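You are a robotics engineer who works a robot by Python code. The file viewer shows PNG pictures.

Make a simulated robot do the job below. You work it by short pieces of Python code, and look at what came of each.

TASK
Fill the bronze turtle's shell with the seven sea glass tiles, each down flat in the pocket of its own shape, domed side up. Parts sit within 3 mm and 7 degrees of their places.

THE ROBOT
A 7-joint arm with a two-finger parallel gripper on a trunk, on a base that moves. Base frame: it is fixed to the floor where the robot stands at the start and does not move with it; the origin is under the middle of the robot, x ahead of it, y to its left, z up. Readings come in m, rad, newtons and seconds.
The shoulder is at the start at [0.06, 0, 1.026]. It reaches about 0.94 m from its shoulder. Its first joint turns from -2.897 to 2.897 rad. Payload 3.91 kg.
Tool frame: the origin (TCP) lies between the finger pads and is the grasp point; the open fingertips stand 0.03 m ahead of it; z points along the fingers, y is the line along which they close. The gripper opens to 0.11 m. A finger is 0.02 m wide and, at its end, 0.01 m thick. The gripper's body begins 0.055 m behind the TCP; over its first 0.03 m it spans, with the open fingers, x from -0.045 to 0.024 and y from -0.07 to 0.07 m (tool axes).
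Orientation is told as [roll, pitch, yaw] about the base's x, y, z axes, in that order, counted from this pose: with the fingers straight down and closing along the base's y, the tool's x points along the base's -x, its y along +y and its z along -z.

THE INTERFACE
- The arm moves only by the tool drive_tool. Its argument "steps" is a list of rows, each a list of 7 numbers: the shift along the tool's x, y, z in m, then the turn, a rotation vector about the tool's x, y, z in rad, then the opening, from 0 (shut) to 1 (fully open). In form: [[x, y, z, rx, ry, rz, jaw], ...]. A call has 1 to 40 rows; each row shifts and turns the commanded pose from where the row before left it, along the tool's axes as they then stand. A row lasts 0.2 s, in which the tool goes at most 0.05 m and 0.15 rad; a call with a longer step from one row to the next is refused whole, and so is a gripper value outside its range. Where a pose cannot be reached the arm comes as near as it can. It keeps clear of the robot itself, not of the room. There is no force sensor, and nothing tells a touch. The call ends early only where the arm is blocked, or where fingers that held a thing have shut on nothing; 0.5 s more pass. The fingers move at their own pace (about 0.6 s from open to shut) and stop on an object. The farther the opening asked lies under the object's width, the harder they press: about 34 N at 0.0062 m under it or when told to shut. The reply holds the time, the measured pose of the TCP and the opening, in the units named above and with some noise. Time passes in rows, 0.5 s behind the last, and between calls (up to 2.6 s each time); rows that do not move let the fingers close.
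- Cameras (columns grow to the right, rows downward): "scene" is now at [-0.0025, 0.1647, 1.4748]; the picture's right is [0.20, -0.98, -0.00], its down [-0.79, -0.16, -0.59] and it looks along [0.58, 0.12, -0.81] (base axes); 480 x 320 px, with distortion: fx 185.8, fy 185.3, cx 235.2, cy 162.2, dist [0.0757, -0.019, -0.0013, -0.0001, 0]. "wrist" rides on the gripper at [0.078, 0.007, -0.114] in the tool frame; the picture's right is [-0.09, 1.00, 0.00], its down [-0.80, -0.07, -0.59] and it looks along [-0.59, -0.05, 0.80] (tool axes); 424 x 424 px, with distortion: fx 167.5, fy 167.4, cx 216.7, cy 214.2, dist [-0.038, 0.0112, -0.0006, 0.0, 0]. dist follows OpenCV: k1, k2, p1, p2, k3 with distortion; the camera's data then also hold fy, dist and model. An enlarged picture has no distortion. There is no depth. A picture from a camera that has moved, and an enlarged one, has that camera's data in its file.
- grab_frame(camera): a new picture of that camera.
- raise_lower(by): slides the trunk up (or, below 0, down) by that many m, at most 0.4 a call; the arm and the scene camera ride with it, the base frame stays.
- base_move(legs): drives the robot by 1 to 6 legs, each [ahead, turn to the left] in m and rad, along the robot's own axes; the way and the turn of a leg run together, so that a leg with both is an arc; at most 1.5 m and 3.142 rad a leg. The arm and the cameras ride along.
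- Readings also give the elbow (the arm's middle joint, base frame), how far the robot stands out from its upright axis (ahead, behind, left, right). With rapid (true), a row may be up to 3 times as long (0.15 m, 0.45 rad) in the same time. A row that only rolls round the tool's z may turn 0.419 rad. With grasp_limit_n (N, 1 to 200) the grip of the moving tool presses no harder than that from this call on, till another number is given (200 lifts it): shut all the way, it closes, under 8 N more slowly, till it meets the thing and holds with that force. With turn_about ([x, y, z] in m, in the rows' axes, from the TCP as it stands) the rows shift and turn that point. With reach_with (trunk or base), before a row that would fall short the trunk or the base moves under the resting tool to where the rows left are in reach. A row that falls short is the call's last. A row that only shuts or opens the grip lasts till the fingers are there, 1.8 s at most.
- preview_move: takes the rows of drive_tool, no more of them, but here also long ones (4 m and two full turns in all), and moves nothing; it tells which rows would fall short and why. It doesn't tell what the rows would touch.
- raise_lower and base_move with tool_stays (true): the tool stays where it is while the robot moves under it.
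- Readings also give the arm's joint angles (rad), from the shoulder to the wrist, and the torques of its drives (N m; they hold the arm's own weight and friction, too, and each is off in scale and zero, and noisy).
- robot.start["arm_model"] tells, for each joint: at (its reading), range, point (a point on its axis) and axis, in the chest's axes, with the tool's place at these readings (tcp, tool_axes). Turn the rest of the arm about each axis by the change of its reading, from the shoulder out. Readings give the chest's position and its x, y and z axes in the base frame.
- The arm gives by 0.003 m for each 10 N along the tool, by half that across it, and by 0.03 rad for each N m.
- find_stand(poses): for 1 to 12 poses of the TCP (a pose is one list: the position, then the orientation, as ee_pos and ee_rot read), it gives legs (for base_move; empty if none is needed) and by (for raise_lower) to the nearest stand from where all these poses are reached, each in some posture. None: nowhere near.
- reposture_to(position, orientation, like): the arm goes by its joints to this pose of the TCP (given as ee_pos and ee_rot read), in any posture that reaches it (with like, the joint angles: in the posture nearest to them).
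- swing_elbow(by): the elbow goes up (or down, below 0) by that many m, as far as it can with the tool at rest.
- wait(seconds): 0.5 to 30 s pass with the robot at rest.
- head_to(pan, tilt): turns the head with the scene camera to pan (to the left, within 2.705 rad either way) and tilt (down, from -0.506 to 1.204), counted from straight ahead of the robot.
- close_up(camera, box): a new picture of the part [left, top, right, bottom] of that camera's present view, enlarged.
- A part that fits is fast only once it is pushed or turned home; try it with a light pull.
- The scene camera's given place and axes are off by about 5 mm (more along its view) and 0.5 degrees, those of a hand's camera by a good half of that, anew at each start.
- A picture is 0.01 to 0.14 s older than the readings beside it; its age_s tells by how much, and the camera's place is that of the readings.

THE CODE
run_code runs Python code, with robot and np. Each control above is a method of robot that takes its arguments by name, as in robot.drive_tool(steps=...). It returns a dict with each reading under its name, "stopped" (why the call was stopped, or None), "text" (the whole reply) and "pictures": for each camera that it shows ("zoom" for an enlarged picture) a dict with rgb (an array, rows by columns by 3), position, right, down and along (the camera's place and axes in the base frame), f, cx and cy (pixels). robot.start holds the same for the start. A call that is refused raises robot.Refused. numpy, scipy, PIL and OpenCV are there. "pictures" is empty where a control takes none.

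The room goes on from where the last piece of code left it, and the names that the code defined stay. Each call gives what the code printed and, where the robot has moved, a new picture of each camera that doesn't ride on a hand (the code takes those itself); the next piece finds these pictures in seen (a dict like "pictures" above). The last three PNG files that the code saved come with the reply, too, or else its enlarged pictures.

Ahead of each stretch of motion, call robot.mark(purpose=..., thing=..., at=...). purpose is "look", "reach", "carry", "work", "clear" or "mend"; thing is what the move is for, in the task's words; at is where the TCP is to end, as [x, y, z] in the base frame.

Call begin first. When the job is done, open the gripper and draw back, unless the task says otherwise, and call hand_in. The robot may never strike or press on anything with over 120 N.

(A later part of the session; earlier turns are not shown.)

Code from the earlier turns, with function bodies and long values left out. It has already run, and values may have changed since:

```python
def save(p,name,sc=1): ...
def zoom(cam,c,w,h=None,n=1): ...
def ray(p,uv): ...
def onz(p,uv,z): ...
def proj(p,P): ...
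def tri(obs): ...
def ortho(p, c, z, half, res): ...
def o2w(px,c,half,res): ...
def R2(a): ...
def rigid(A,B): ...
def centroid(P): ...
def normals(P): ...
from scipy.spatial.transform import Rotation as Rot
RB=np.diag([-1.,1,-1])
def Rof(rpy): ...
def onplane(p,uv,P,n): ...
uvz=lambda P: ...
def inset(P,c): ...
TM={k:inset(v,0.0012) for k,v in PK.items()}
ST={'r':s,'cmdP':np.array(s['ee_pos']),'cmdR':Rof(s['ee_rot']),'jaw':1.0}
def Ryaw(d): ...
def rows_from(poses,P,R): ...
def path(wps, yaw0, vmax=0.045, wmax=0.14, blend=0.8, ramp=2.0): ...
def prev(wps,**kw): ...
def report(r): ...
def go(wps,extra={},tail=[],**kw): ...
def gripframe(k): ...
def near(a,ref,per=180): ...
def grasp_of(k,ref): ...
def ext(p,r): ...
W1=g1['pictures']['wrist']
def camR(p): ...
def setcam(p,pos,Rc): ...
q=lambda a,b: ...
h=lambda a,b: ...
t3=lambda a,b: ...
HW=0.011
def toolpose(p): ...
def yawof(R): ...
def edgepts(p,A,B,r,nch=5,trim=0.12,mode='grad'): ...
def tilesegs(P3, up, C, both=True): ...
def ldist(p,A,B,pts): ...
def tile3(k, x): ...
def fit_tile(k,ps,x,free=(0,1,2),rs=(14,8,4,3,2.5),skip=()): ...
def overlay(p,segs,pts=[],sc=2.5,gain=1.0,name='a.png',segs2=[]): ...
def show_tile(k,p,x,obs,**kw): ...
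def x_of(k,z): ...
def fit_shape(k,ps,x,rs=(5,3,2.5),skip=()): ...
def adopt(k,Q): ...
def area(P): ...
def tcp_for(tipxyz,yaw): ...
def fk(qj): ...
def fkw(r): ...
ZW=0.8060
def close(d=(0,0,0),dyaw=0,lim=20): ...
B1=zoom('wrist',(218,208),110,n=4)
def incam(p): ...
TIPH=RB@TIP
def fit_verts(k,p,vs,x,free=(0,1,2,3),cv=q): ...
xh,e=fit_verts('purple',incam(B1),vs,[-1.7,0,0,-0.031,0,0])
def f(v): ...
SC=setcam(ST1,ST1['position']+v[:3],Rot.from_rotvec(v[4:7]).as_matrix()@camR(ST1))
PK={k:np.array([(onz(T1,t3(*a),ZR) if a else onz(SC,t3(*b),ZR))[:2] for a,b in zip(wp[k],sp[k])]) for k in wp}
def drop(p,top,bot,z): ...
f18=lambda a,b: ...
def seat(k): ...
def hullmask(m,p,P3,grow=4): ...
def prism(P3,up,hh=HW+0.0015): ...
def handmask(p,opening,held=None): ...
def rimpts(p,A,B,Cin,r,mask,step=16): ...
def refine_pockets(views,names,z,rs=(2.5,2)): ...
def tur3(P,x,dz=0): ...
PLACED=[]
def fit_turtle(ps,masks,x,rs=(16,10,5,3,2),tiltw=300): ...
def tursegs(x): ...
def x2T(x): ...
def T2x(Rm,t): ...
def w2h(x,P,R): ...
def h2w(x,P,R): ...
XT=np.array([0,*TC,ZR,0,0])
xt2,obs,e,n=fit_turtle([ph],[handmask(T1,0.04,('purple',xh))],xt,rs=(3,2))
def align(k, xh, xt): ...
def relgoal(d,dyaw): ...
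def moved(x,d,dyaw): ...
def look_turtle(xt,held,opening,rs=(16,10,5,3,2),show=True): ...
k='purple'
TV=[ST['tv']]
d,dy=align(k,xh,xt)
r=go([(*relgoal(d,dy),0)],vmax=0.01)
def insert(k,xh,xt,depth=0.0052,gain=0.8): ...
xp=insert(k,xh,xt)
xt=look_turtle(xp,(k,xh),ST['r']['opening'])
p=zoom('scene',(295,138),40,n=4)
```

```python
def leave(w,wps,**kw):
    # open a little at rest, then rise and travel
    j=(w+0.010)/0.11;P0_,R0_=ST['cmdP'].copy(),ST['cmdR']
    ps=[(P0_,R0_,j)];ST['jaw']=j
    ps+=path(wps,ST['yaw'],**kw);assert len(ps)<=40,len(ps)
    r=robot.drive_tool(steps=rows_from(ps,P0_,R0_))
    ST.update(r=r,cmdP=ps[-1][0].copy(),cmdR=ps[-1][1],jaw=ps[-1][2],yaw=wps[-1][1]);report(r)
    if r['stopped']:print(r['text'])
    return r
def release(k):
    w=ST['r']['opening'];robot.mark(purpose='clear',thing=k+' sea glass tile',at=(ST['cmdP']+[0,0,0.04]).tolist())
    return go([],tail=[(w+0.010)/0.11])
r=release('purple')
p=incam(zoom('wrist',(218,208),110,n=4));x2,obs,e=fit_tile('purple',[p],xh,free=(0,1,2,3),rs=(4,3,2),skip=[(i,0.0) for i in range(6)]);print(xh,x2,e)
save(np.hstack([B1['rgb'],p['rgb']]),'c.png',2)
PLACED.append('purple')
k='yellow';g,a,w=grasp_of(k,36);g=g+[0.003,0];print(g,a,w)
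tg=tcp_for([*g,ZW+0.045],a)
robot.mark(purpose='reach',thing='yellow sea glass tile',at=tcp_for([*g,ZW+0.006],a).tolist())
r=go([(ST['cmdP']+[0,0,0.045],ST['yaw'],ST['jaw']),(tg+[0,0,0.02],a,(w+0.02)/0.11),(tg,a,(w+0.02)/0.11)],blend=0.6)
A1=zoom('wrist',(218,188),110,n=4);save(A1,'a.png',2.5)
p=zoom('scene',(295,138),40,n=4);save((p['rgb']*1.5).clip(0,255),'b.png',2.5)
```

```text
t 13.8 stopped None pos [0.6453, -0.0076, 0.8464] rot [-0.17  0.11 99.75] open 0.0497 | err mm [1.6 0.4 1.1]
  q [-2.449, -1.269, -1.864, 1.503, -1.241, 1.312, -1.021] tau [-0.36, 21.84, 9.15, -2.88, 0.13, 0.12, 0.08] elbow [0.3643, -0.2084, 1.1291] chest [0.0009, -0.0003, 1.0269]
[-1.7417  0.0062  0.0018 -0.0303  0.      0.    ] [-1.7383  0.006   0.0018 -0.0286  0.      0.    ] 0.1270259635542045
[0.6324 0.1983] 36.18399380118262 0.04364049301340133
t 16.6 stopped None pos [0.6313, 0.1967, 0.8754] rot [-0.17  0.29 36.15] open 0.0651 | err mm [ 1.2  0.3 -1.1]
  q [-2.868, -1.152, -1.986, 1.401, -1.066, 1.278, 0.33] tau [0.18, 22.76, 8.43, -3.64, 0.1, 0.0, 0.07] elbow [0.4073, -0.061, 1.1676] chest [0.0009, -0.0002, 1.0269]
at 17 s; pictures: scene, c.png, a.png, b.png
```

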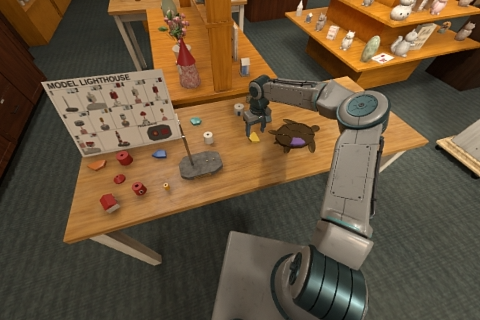

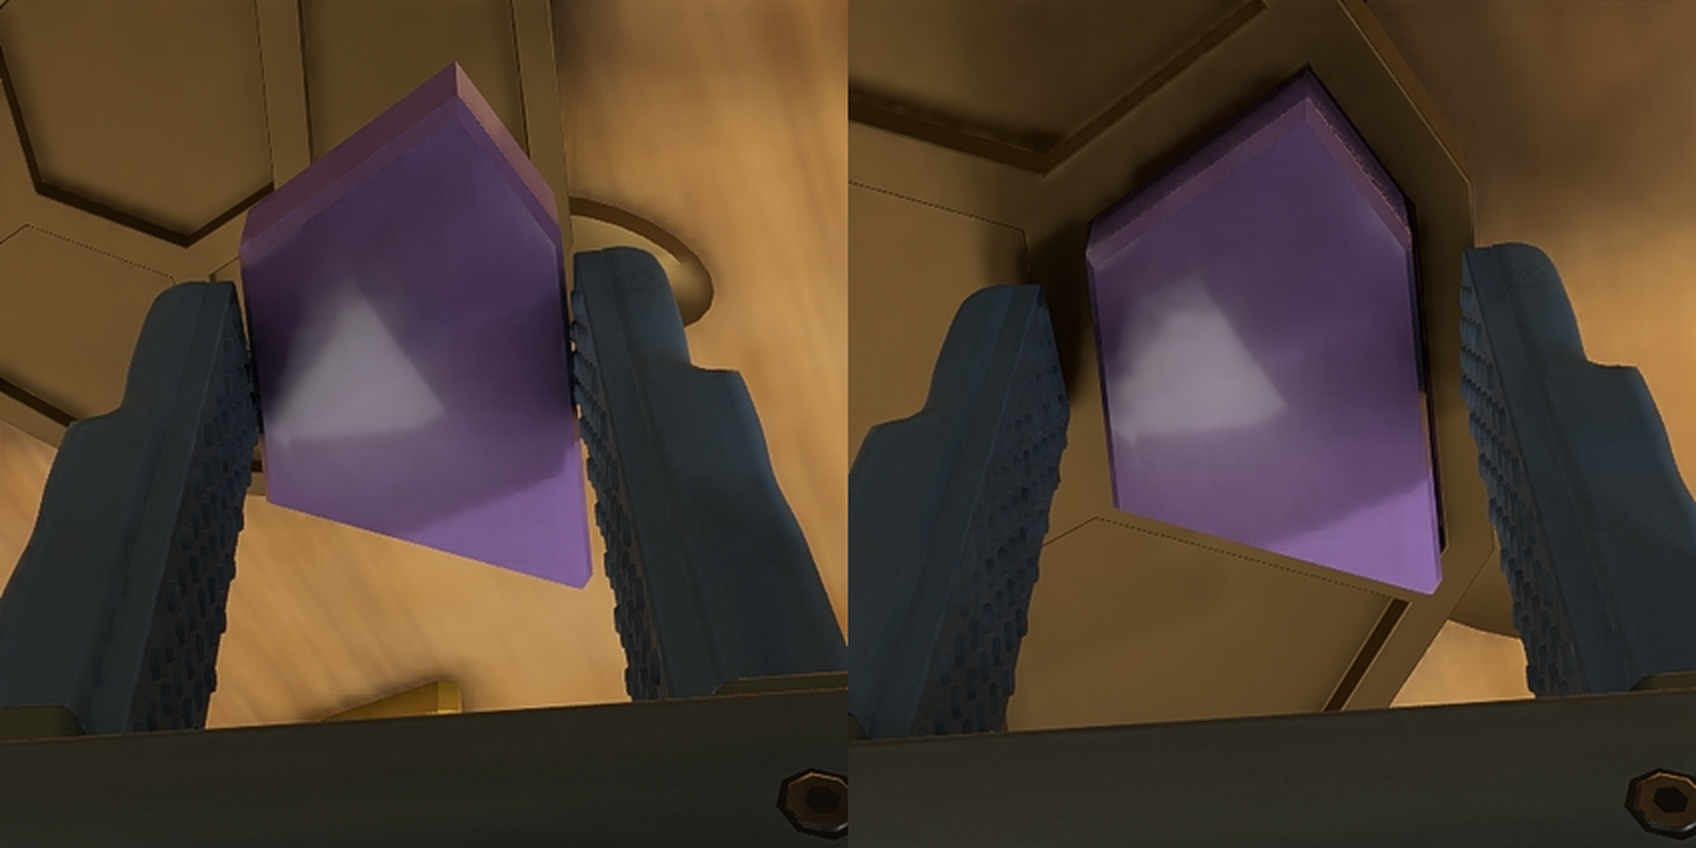

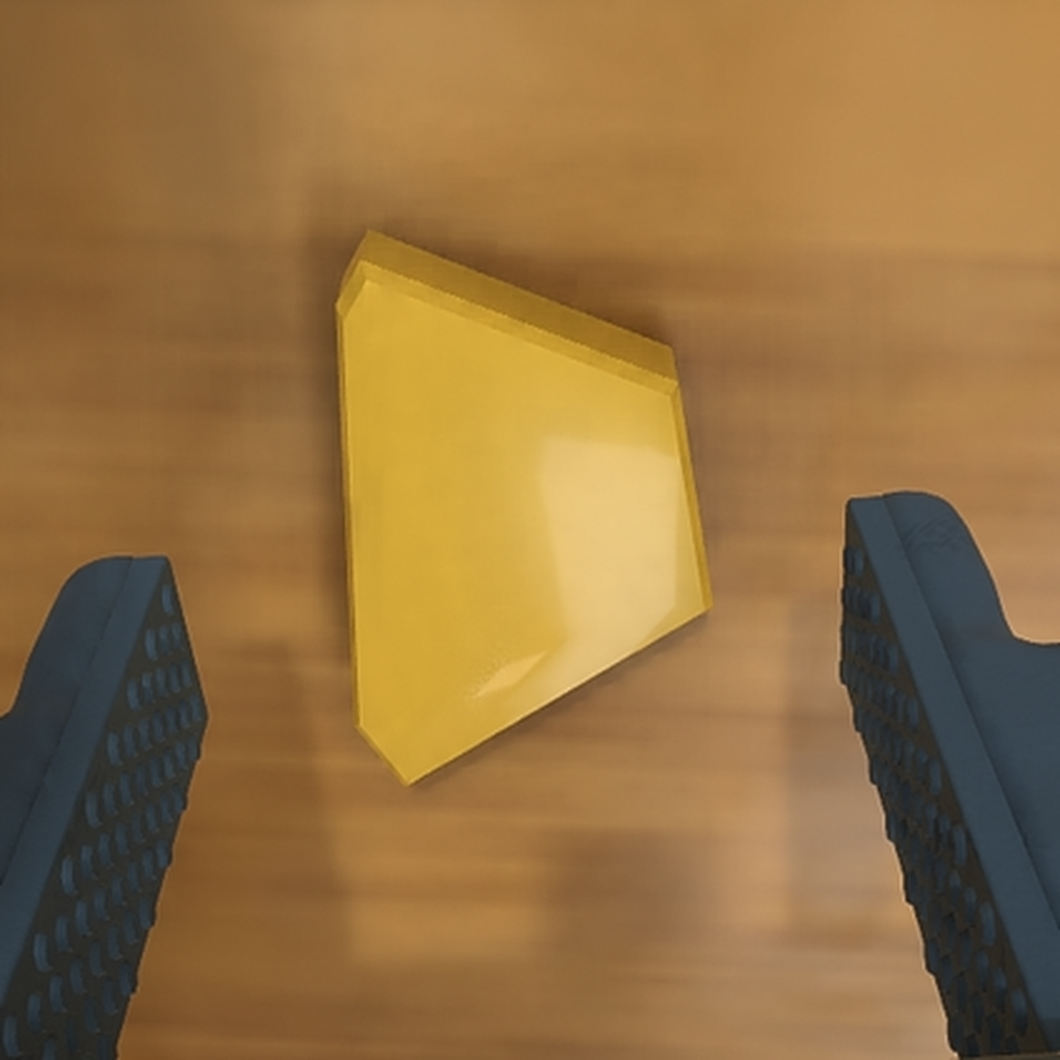

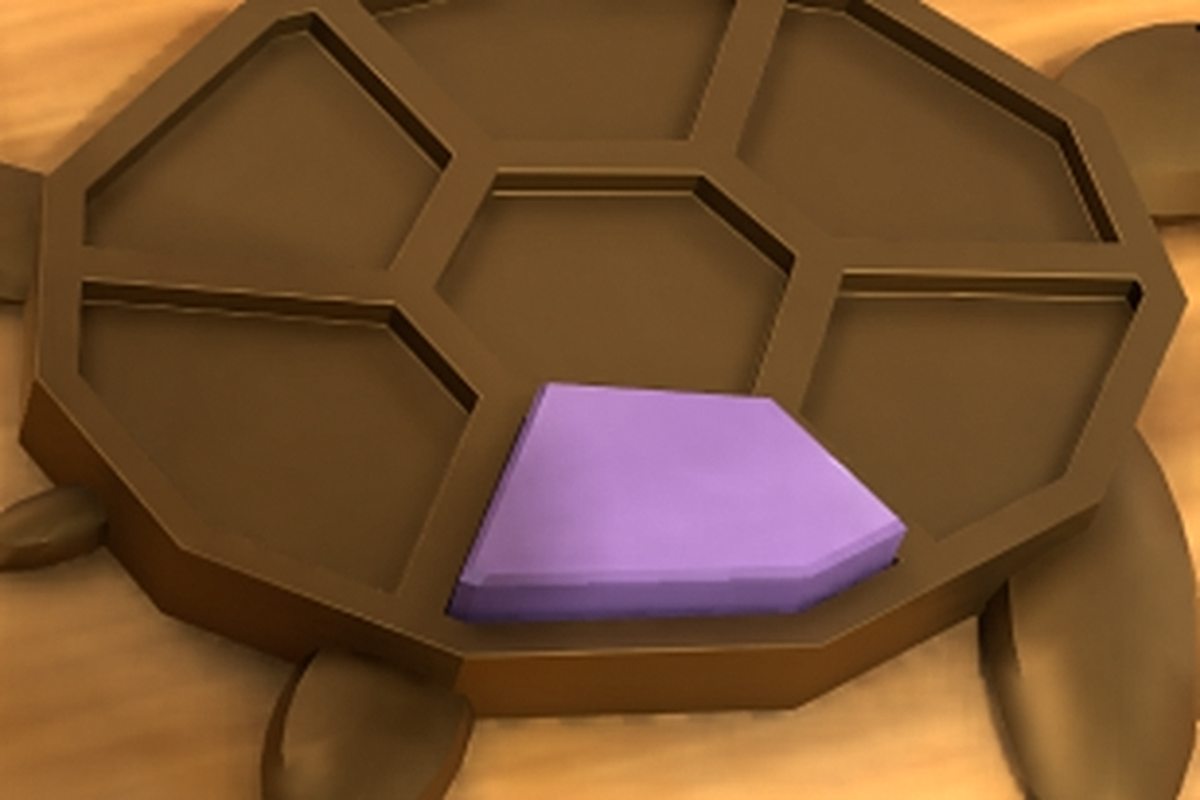

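```python
PS=zoom('scene',(295,136),44,n=8)
pp=setcam(PS,SC['position'],camR(SC))
xs,obs,e,n=fit_turtle([pp],[np.zeros((320,480),np.uint8)],XT,rs=(5,3,2),tiltw=3000);print(xs,e,n)
PZ=zoom('scene',(297,143),20,n=8);pz=setcam(PZ,SC['position'],camR(SC))
Q=seat('purple')[0]
def loop(Q):return [(Q[i],Q[(i+1)%len(Q)]) for i in range(len(Q))]
save(np.vstack([overlay(pz,[],sc=3,gain=1.5,name=None)[150:800],overlay(pz,tursegs(xs),sc=3,gain=1.5,segs2=loop(tur3(Q,xs,0.006)),name=None)[150:800]]),'a.png')
PZ2=zoom('scene',(294,133),20,n=8);pz2=setcam(PZ2,SC['position'],camR(SC))
save(np.vstack([overlay(pz2,[],sc=3,gain=2,name=None)[150:800],overlay(pz2,tursegs(xs),sc=3,gain=2,segs2=loop(tur3(PK['teal'],xs,-0.005)),name=None)[150:800]]),'b.png')
```

```text
[-0.0028  0.7004 -0.0003  0.8186  0.      0.    ] 0.43152867470856004 98
at 17 s; pictures: a.png, b.png
```

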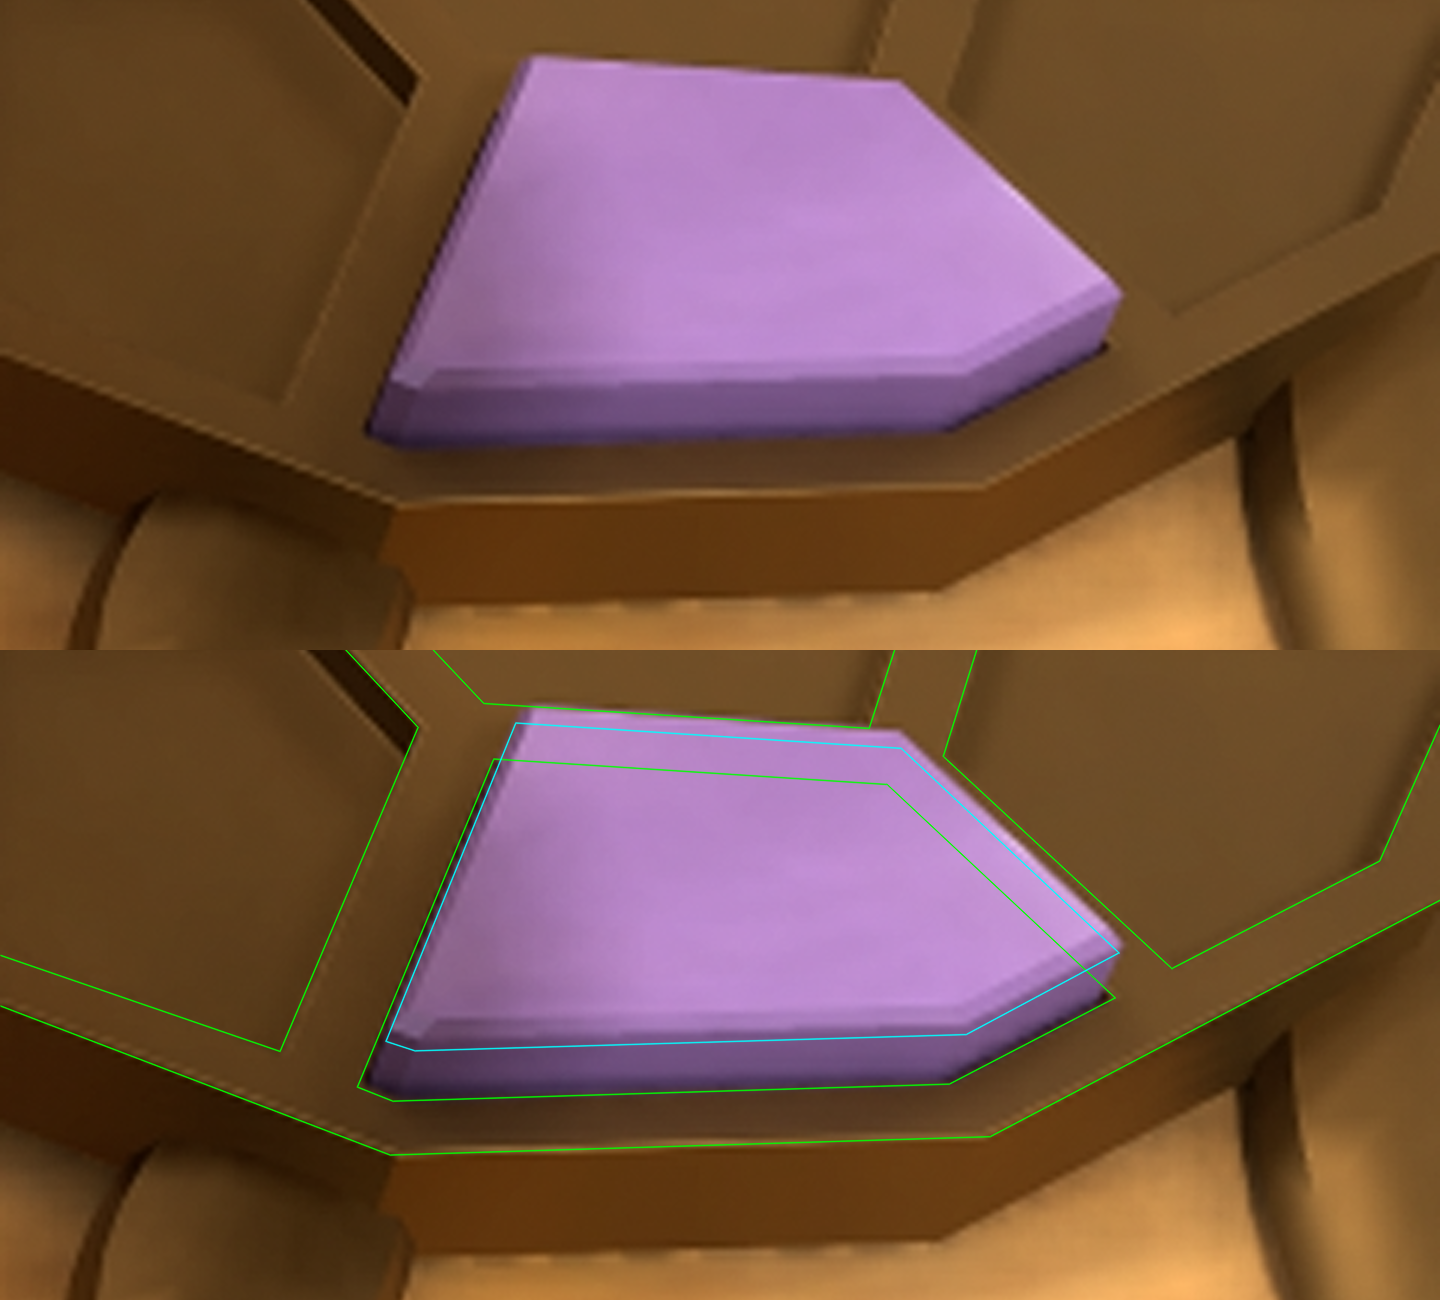

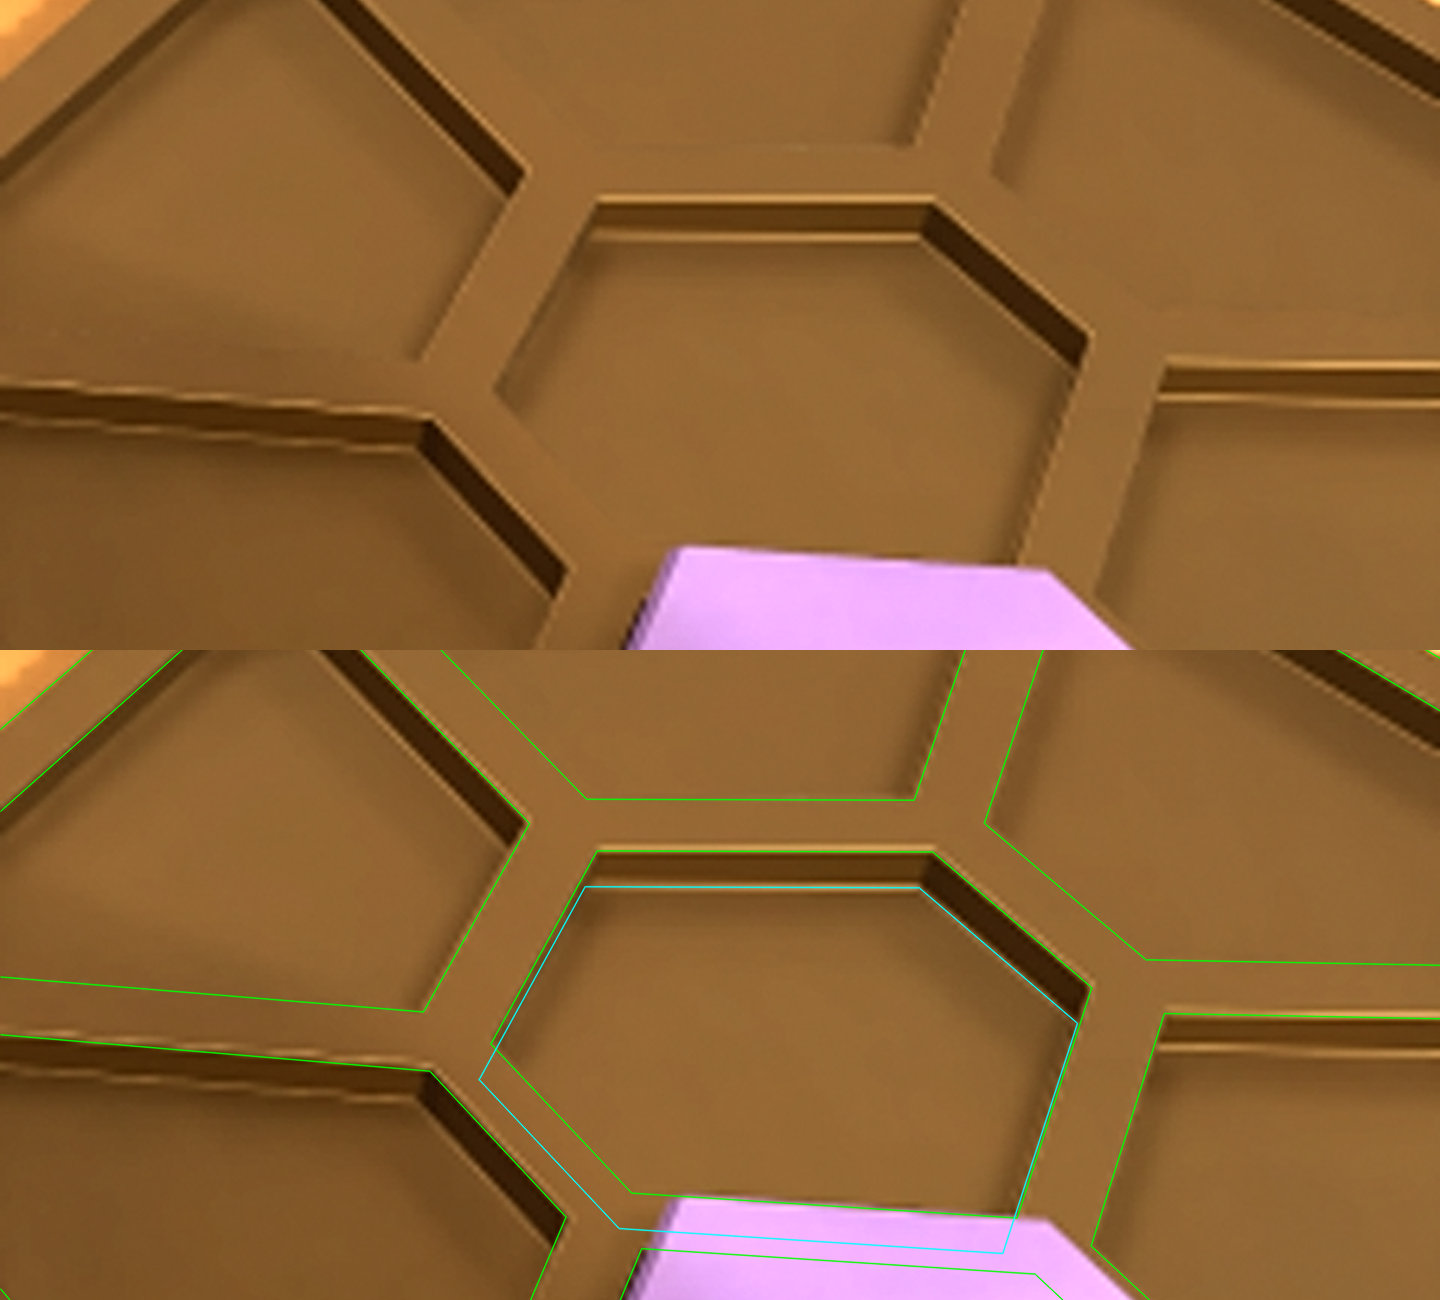

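```python
def shape_from(k,p,verts,zh):
    Q=np.array([onz(incam(p),q(*v),zh+HW)[:2] for v in verts]);t,T,e=rigid(TM[k],Q);old=area(TM[k])**.5;TM[k]=(Q-T)@R2(t)
    print(k,'vs old',round(e*1000,2),'size',old,area(Q)**.5,'gaps',seat(k)[1].round(1).tolist())
    return np.array([t,*centroid(Q),zh,0,0])
def grab(k,x,tiph=0.0055):
    c,a,w=gripframe(k);g=R2(x[0])@(c-centroid(TM[k]))+x[1:3];dy=near(a+np.degrees(x[0]),0)
    d=np.array([*g,x[3]+tiph])-Rot.from_rotvec([0,0,np.radians(dy)]).as_matrix()@TIPH;print('move',d,dy,'width',w)
    assert np.abs(d[:2]).max()<0.03 and abs(dy)<10
    P,y=relgoal(d,dy);robot.mark(purpose='reach',thing=k+' sea glass tile',at=P.tolist())
    j=(w+0.014)/0.11
    r=go([(P+[0,0,0.016],y,j),(P,y,j)],vmax=0.022,blend=0.3,tail=[j,0],extra=dict(grasp_limit_n=20))
    xh=moved(x,d,dy);p=incam(zoom('wrist',(218,208),110,n=4))
    xh2,obs,e=fit_tile(k,[p],xh,free=(0,1,2,3),rs=(8,4,3,2,1.5));print('pred',xh,'fit',xh2,e)
    save(np.hstack([overlay(p,[],sc=2.2,name=None),show_tile(k,p,xh2,obs,sc=2.2,name=None)]),'a.png');ST['hp']=p
    return xh2
k='yellow'
x=shape_from(k,A1,[(407,787),(356,725),(335,305),(361,261),(679,383),(713,607)],ZW-ST['cmdP'][2])
xh=grab(k,x)
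```

```text
yellow vs old 0.31 size 0.04694851643654099 0.046957133502392334 gaps [[0.5, 0.9], [0.8, 0.7], [0.4, 0.7], [0.8, 1.1], [0.7, 0.5]]
move [ 0.0025 -0.     -0.0395] 0.21945581827583283 width 0.0436023381393338
t 18.9 stopped None pos [0.6348, 0.197, 0.8369] rot [ 0.06 -0.11 36.04] open 0.0428 | err mm [ 2.7 -0.9 -0.1]
  q [-2.859, -1.246, -1.958, 1.403, -1.166, 1.264, 0.363] tau [-0.33, 22.09, 8.22, -3.26, 0.06, 0.05, 0.09] elbow [0.4227, -0.0671, 1.1353] chest [0.0005, -0.0003, 1.0249]
pred [-2.7036  0.01   -0.0027 -0.031   0.      0.    ] fit [-2.703   0.0097 -0.0028 -0.0321  0.      0.    ] 0.49774308120419264
at 19 s; pictures: scene, a.png
```

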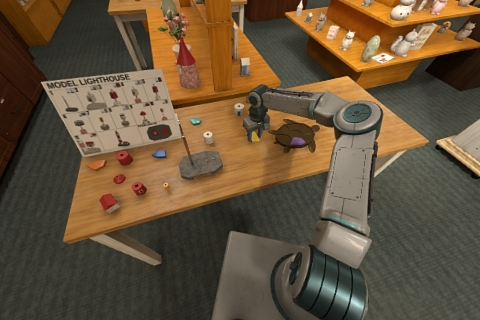

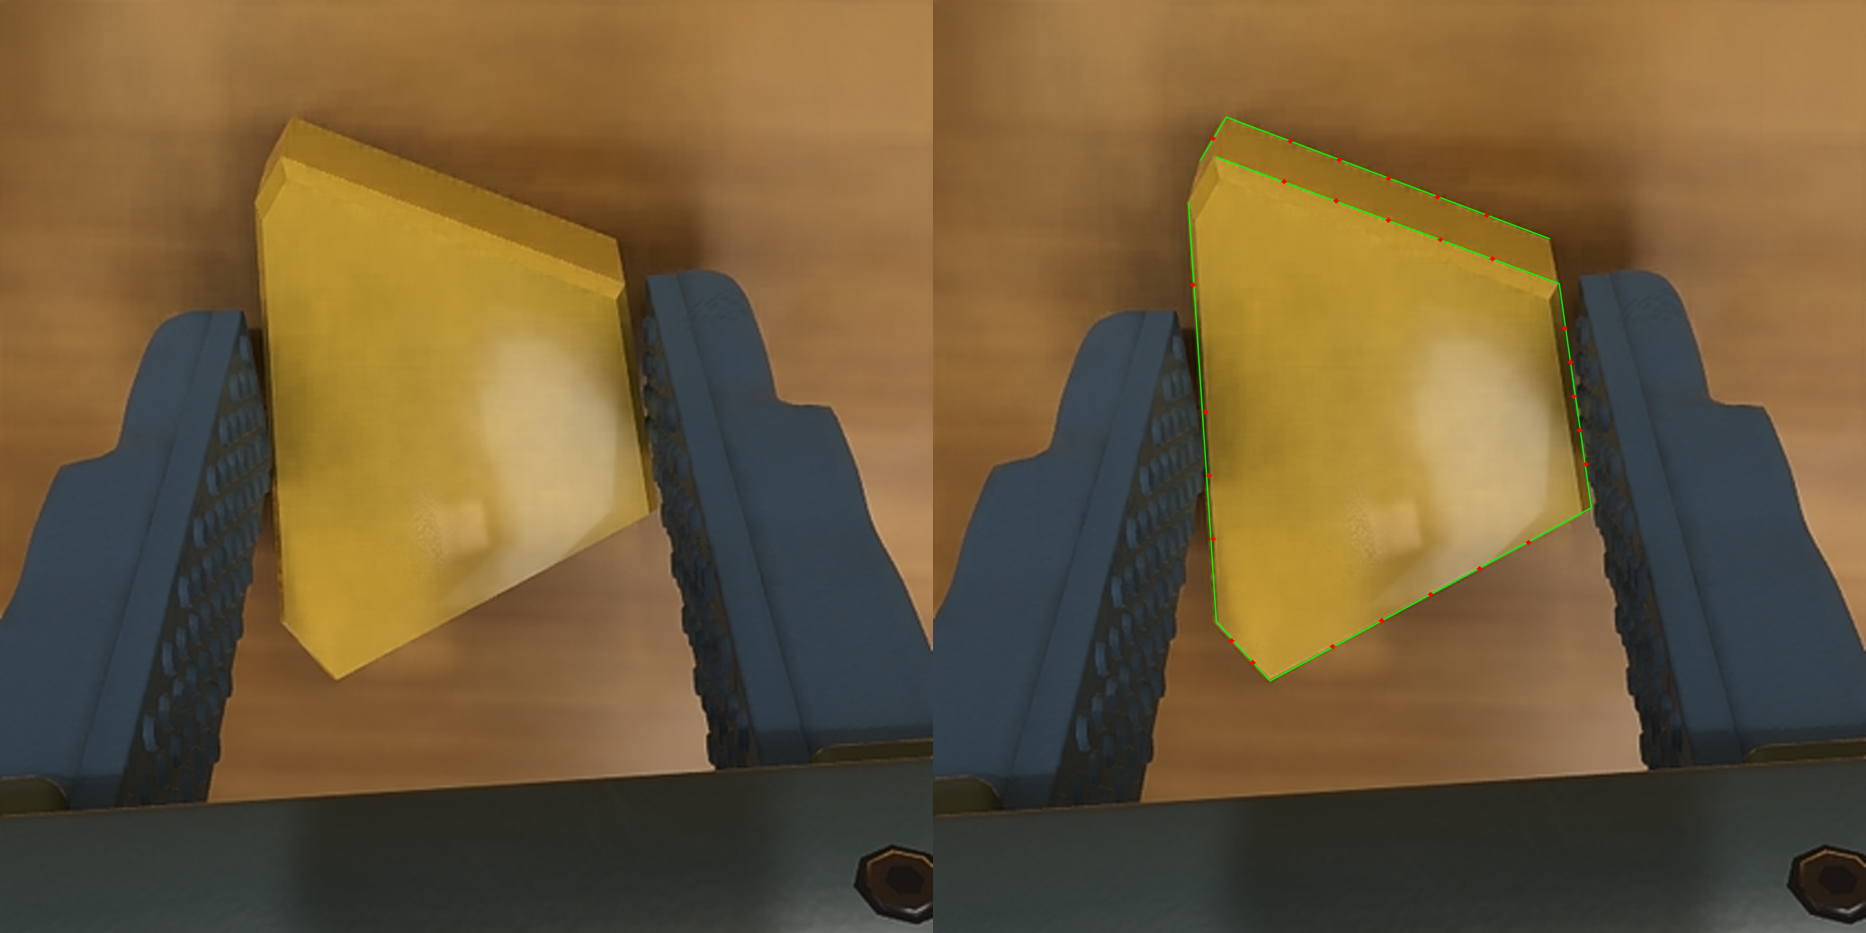

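```python
OFF=np.array([0.003,0.0002,0])
Hz=lambda y:Rot.from_rotvec([0,0,np.radians(y)]).as_matrix()
def tow(x,P=None,y=None):
    P=ST['cmdP'] if P is None else P;y=ST['yaw'] if y is None else y
    v=h2w(x,P-Hz(y)@OFF,Ryaw(y));v[4:]=0;return v
def toh(x): return w2h(x,ST['cmdP']-Hz(ST['yaw'])@OFF,Ryaw(ST['yaw']))
XTC=tow(np.array([-1.7407,-0.0025,-0.052,-0.0358,0,0]),np.array([0.6444,-0.0067,0.8559]),100.07);print(XTC)
def place_goal(k,xh,ref,above):
    P3,up=tile3(k,xh);S=tur3(seat(k)[0],XTC);t,T,e=rigid(P3[:,:2]-OFF[:2],S[:,:2])
    return np.array([*T,XTC[3]-xh[3]+above]),near(np.degrees(t),ref,360)
def refit_held(k,xh,skip=()):
    p=incam(zoom('wrist',(218,208),110,n=4));x,obs,e=fit_tile(k,[p],xh,free=(0,1,2,3),rs=(4,2,1.5),skip=skip);print('held',x,'change mm',((x-xh)[1:4]*1000).round(2),'rms',round(e,2));return x
def scene_zoom(P,w=40,name='b.png'):
    S=robot.grab_frame(camera='scene')['pictures']['scene'];uv=proj(S,P)[0]
    if not(w/2<uv[0]<480-w/2 and w/3<uv[1]<320-w/3):return
    p=zoom('scene',uv,w,n=4);save((p['rgb']*1.4).clip(0,255),name,2.2);return p
P,y=place_goal(k,xh,155,0.006);print(P,y)
wps=[(ST['cmdP']+[0,0,0.05],ST['yaw']+5,0),(P+[0,0,0.03],y,0),(P,y,0)]
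assert 'every row is in reach' in prev(wps,blend=0.5)['text']
robot.mark(purpose='carry',thing='yellow sea glass tile',at=(P-[0,0,0.011]).tolist())
r=go(wps,blend=0.5)
xh=refit_held(k,xh)
xt=look_turtle(toh(XTC),(k,xh),r['opening']);print(align(k,xh,xt),tow(xt));scene_zoom(P-[0,0,.035]);
```

```text
[ 0.0059  0.6968 -0.003   0.8201  0.      0.    ]
[0.7163 0.0516 0.8582] 154.8509037467901
18 rows
every row is in reach
t 23.1 stopped None pos [0.7172, 0.051, 0.8573] rot [  0.    -0.06 154.7 ] open 0.0428 | err mm [ 0.9 -0.6 -0.9]
  q [-2.714, -1.332, -1.876, 1.112, -1.216, 1.414, -2.082] tau [0.12, 25.74, 8.6, -2.62, 0.02, 0.08, 0.15] elbow [0.4105, -0.1214, 1.1069] chest [0.0005, -0.0002, 1.0252]
held [-2.7002  0.0097 -0.0028 -0.0321  0.      0.    ] change mm [ 0.    0.01 -0.  ] rms 0.51
turtle in hand [-2.6982 -0.0045  0.0551 -0.0366  0.0021  0.0021] rms 0.65 431 | world [-0.0008  0.6976  0.0004  0.8208 -0.0033  0.0003]
(array([-0.0021, -0.0027, -0.0047]), np.float64(-0.2370184169479592)) [ 0.0045  0.6997 -0.0013  0.8216  0.      0.    ]
at 23 s; pictures: scene, a.png, b.png
```

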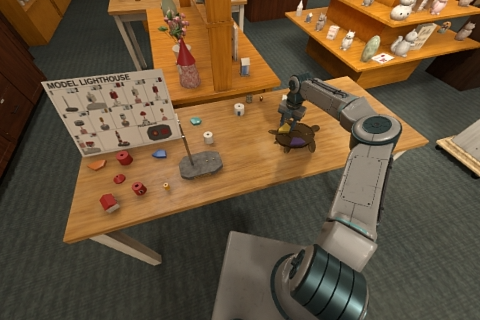

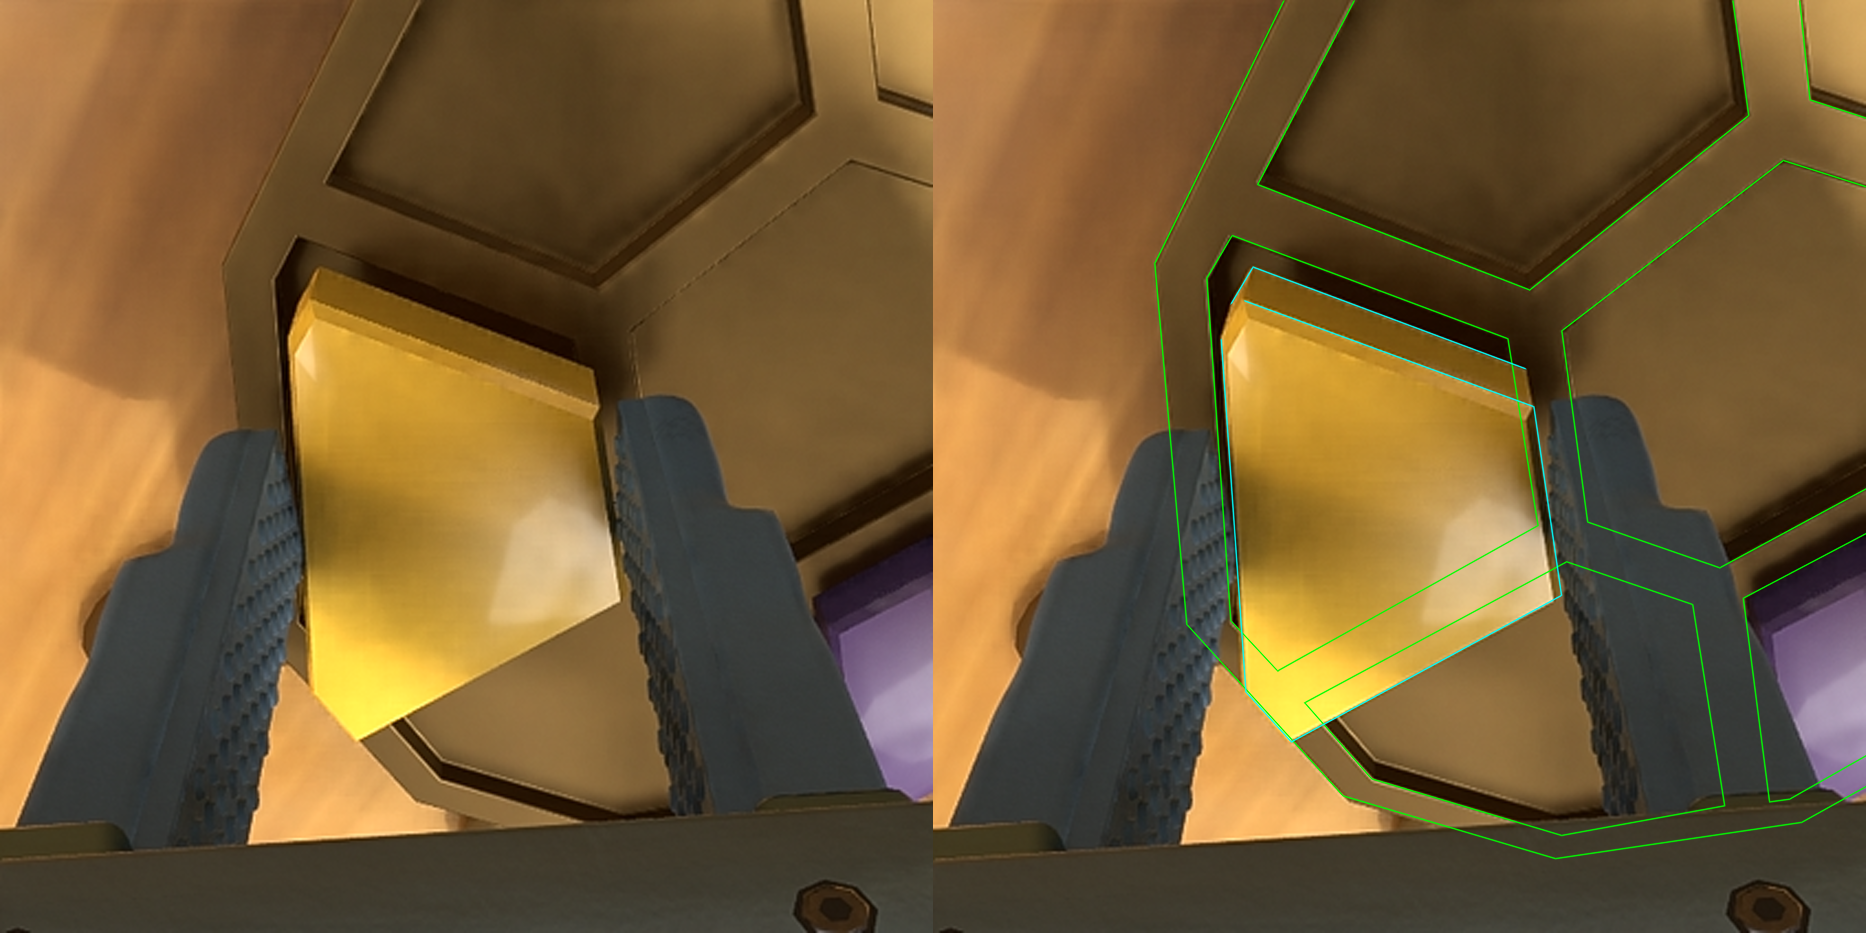

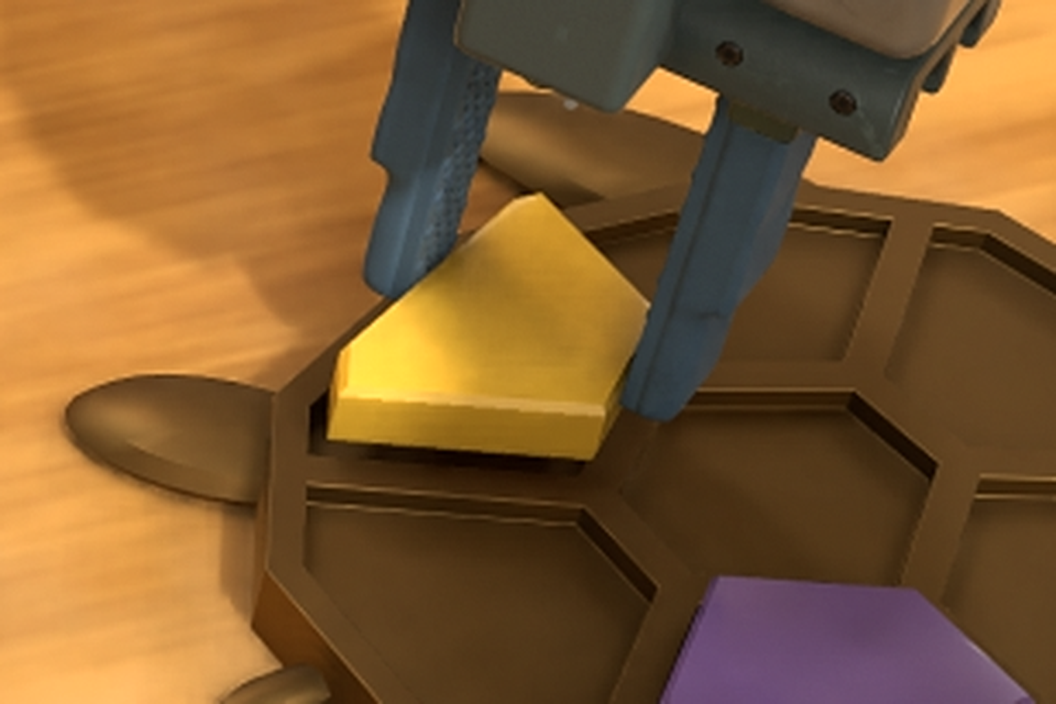

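```python
TV.append(ST['tv']);LOG=[(ST['cmdP'].copy(),ST['yaw'],xt.copy())]
def to_rim(k,xh,xt,above=0.0013):
    d,dy=align(k,xh,xt);d[2]+=above
    r=go([(*relgoal(d,dy),0)],vmax=0.012)
    xt=look_turtle(moved(xt,d,dy),(k,xh),r['opening']);print('align',align(k,xh,xt));scene_zoom(ST['cmdP']-[0,0,.035]);return xt
xt=to_rim(k,xh,xt)
```

```text
t 24.1 stopped None pos [0.7206, 0.0527, 0.854] rot [  0.    -0.17 154.58] open 0.0428 | err mm [ 1.2 -0.5 -0.8]
  q [-2.724, -1.339, -1.88, 1.094, -1.22, 1.414, -2.087] tau [-0.23, 26.16, 8.4, -3.28, 0.14, 0.11, 0.06] elbow [0.4158, -0.1187, 1.101] chest [0.0006, -0.0002, 1.0252]
turtle in hand [-2.6971 -0.0026  0.0578 -0.0333  0.0028  0.002 ] rms 0.62 390 | world [-0.0008  0.6977 -0.0014  0.8211 -0.0049  0.003 ]
align (array([-0.0002, -0.0001, -0.0014]), np.float64(-0.17505110706734422))
at 24 s; pictures: scene, a.png, b.png
```

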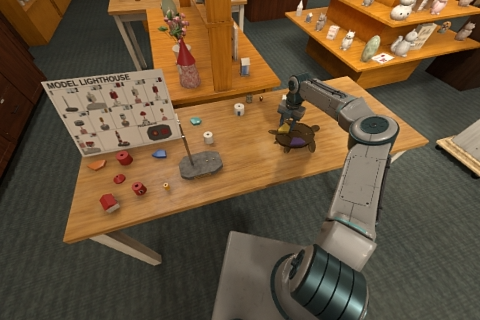

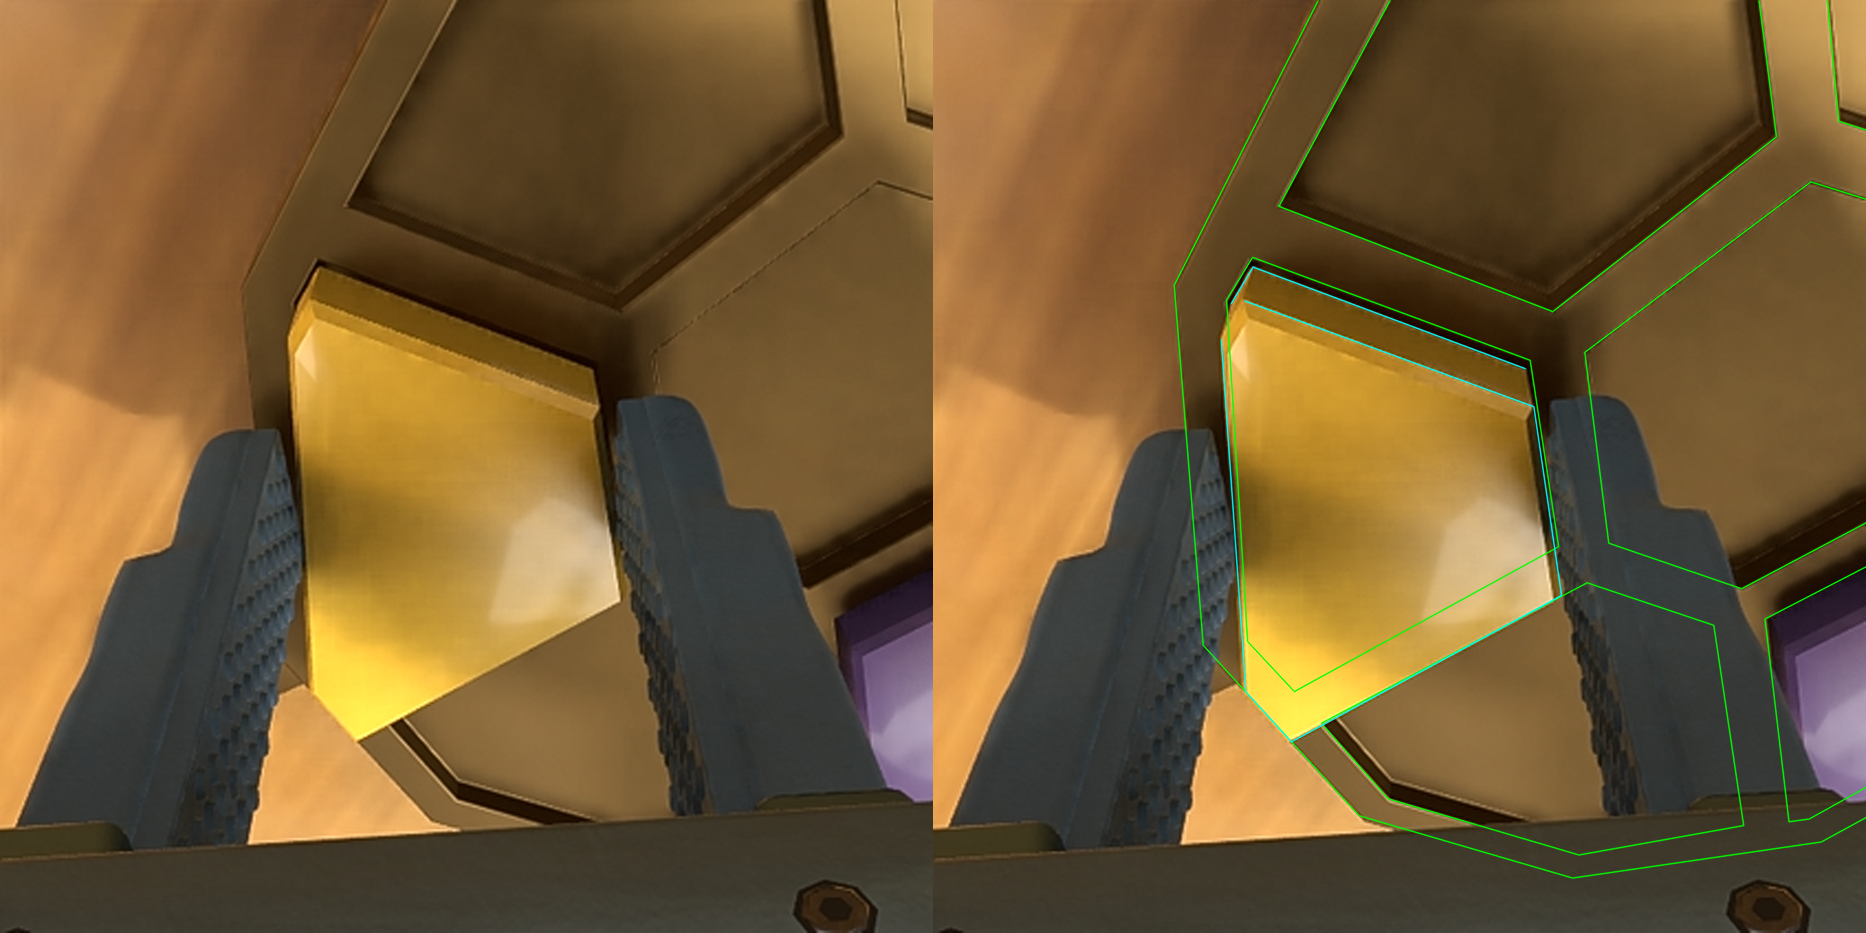

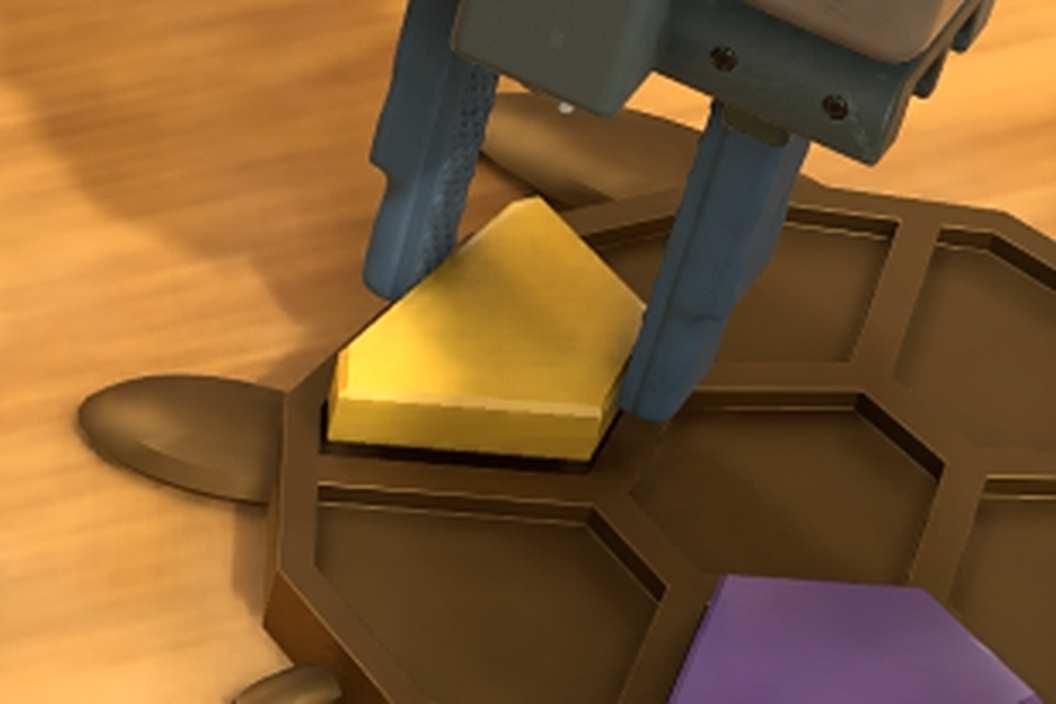

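```python
def scene_in_hand(xt,held,opening,w=46):
    S=robot.grab_frame(camera='scene')['pictures']['scene'];xw=tow(xt);uv=proj(S,xw[1:4])[0];p=zoom('scene',uv,w,n=6)
    Pc,Rc=toolpose(ST['tv'][0][0]);H=Rc@RB.T
    ph=setcam(p,H.T@(p['position']+v_sc[:3]-Pc),H.T@Rot.from_rotvec(v_sc[4:7]).as_matrix()@camR(p))
    m=np.zeros((320,480),np.uint8)
    for sg in(-1,1):hullmask(m,ph,np.array([[x,sg*(opening/2+y),z] for x in(-0.0135,0.0075) for y,z in[(0,.026),(.011,.026),(0,-.06),(.02,-.06),(.018,0)]])@RB,6)
    hullmask(m,ph,np.array([[x,y,z] for x in(-0.048,0.03) for y in(-.07,.07) for z in(-.055,-.13)])@RB,6)
    hullmask(m,ph,np.array([[x,y,z] for x in(0.02,0.10) for y in(-.015,.025) for z in(-.105,-.145)])@RB,6)
    if held is not None:hullmask(m,ph,prism(*tile3(*held)),5)
    xs,obs,e,n=fit_turtle([ph],[m],xt,rs=(8,5,3,2,1.5),tiltw=3000);print('scene fit',e,n,(xs-xt))
    Ra,ta=x2T(xt);Rb,tb=x2T(xs);D=Ra@Rb.T
    return setcam(ph,D@(ph['position']-tb)+ta,D@camR(ph))
v_sc=np.array([0.0086,0.0046,-0.0015,0,-0.0012,0.0005,-0.0066])
def cross(k,xh,xt,skip=()):
    ph=scene_in_hand(xt,(k,xh),ST['r']['opening']);pw=incam(zoom('wrist',(218,208),100,n=4))
    x2,obs,e=fit_tile(k,[pw,ph,ph],xh,free=(0,1,2,3),rs=(2.5,2,1.5),skip=skip);print('joint',x2,e,'align',align(k,x2,xt))
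    P3,up=tile3(k,xh);S2=[(P3[i]+up*hh,P3[(i+1)%len(P3)]+up*hh) for i,hh in tilesegs(P3,up,ph['position'])]
    overlay(ph,tursegs(xt),[v for o in obs if o[0] is ph for v in o[3]],sc=3.5,gain=1.4,segs2=S2,name='b.png');return x2
x2=cross(k,xh,xt)
pw=incam(zoom('wrist',(218,185),70,n=6));overlay(pw,[],sc=2.5,gain=2,name='a.png');
```

```text
scene fit 0.45005472319349765 53 [-0.0038 -0.004  -0.0027 -0.0028 -0.     -0.    ]
joint [-2.708   0.0089 -0.003  -0.0306  0.      0.    ] 0.37166473462866545 align (array([ 0.0006,  0.0001, -0.0029]), np.float64(0.2685399882502909))
at 24 s; pictures: b.png, a.png
```

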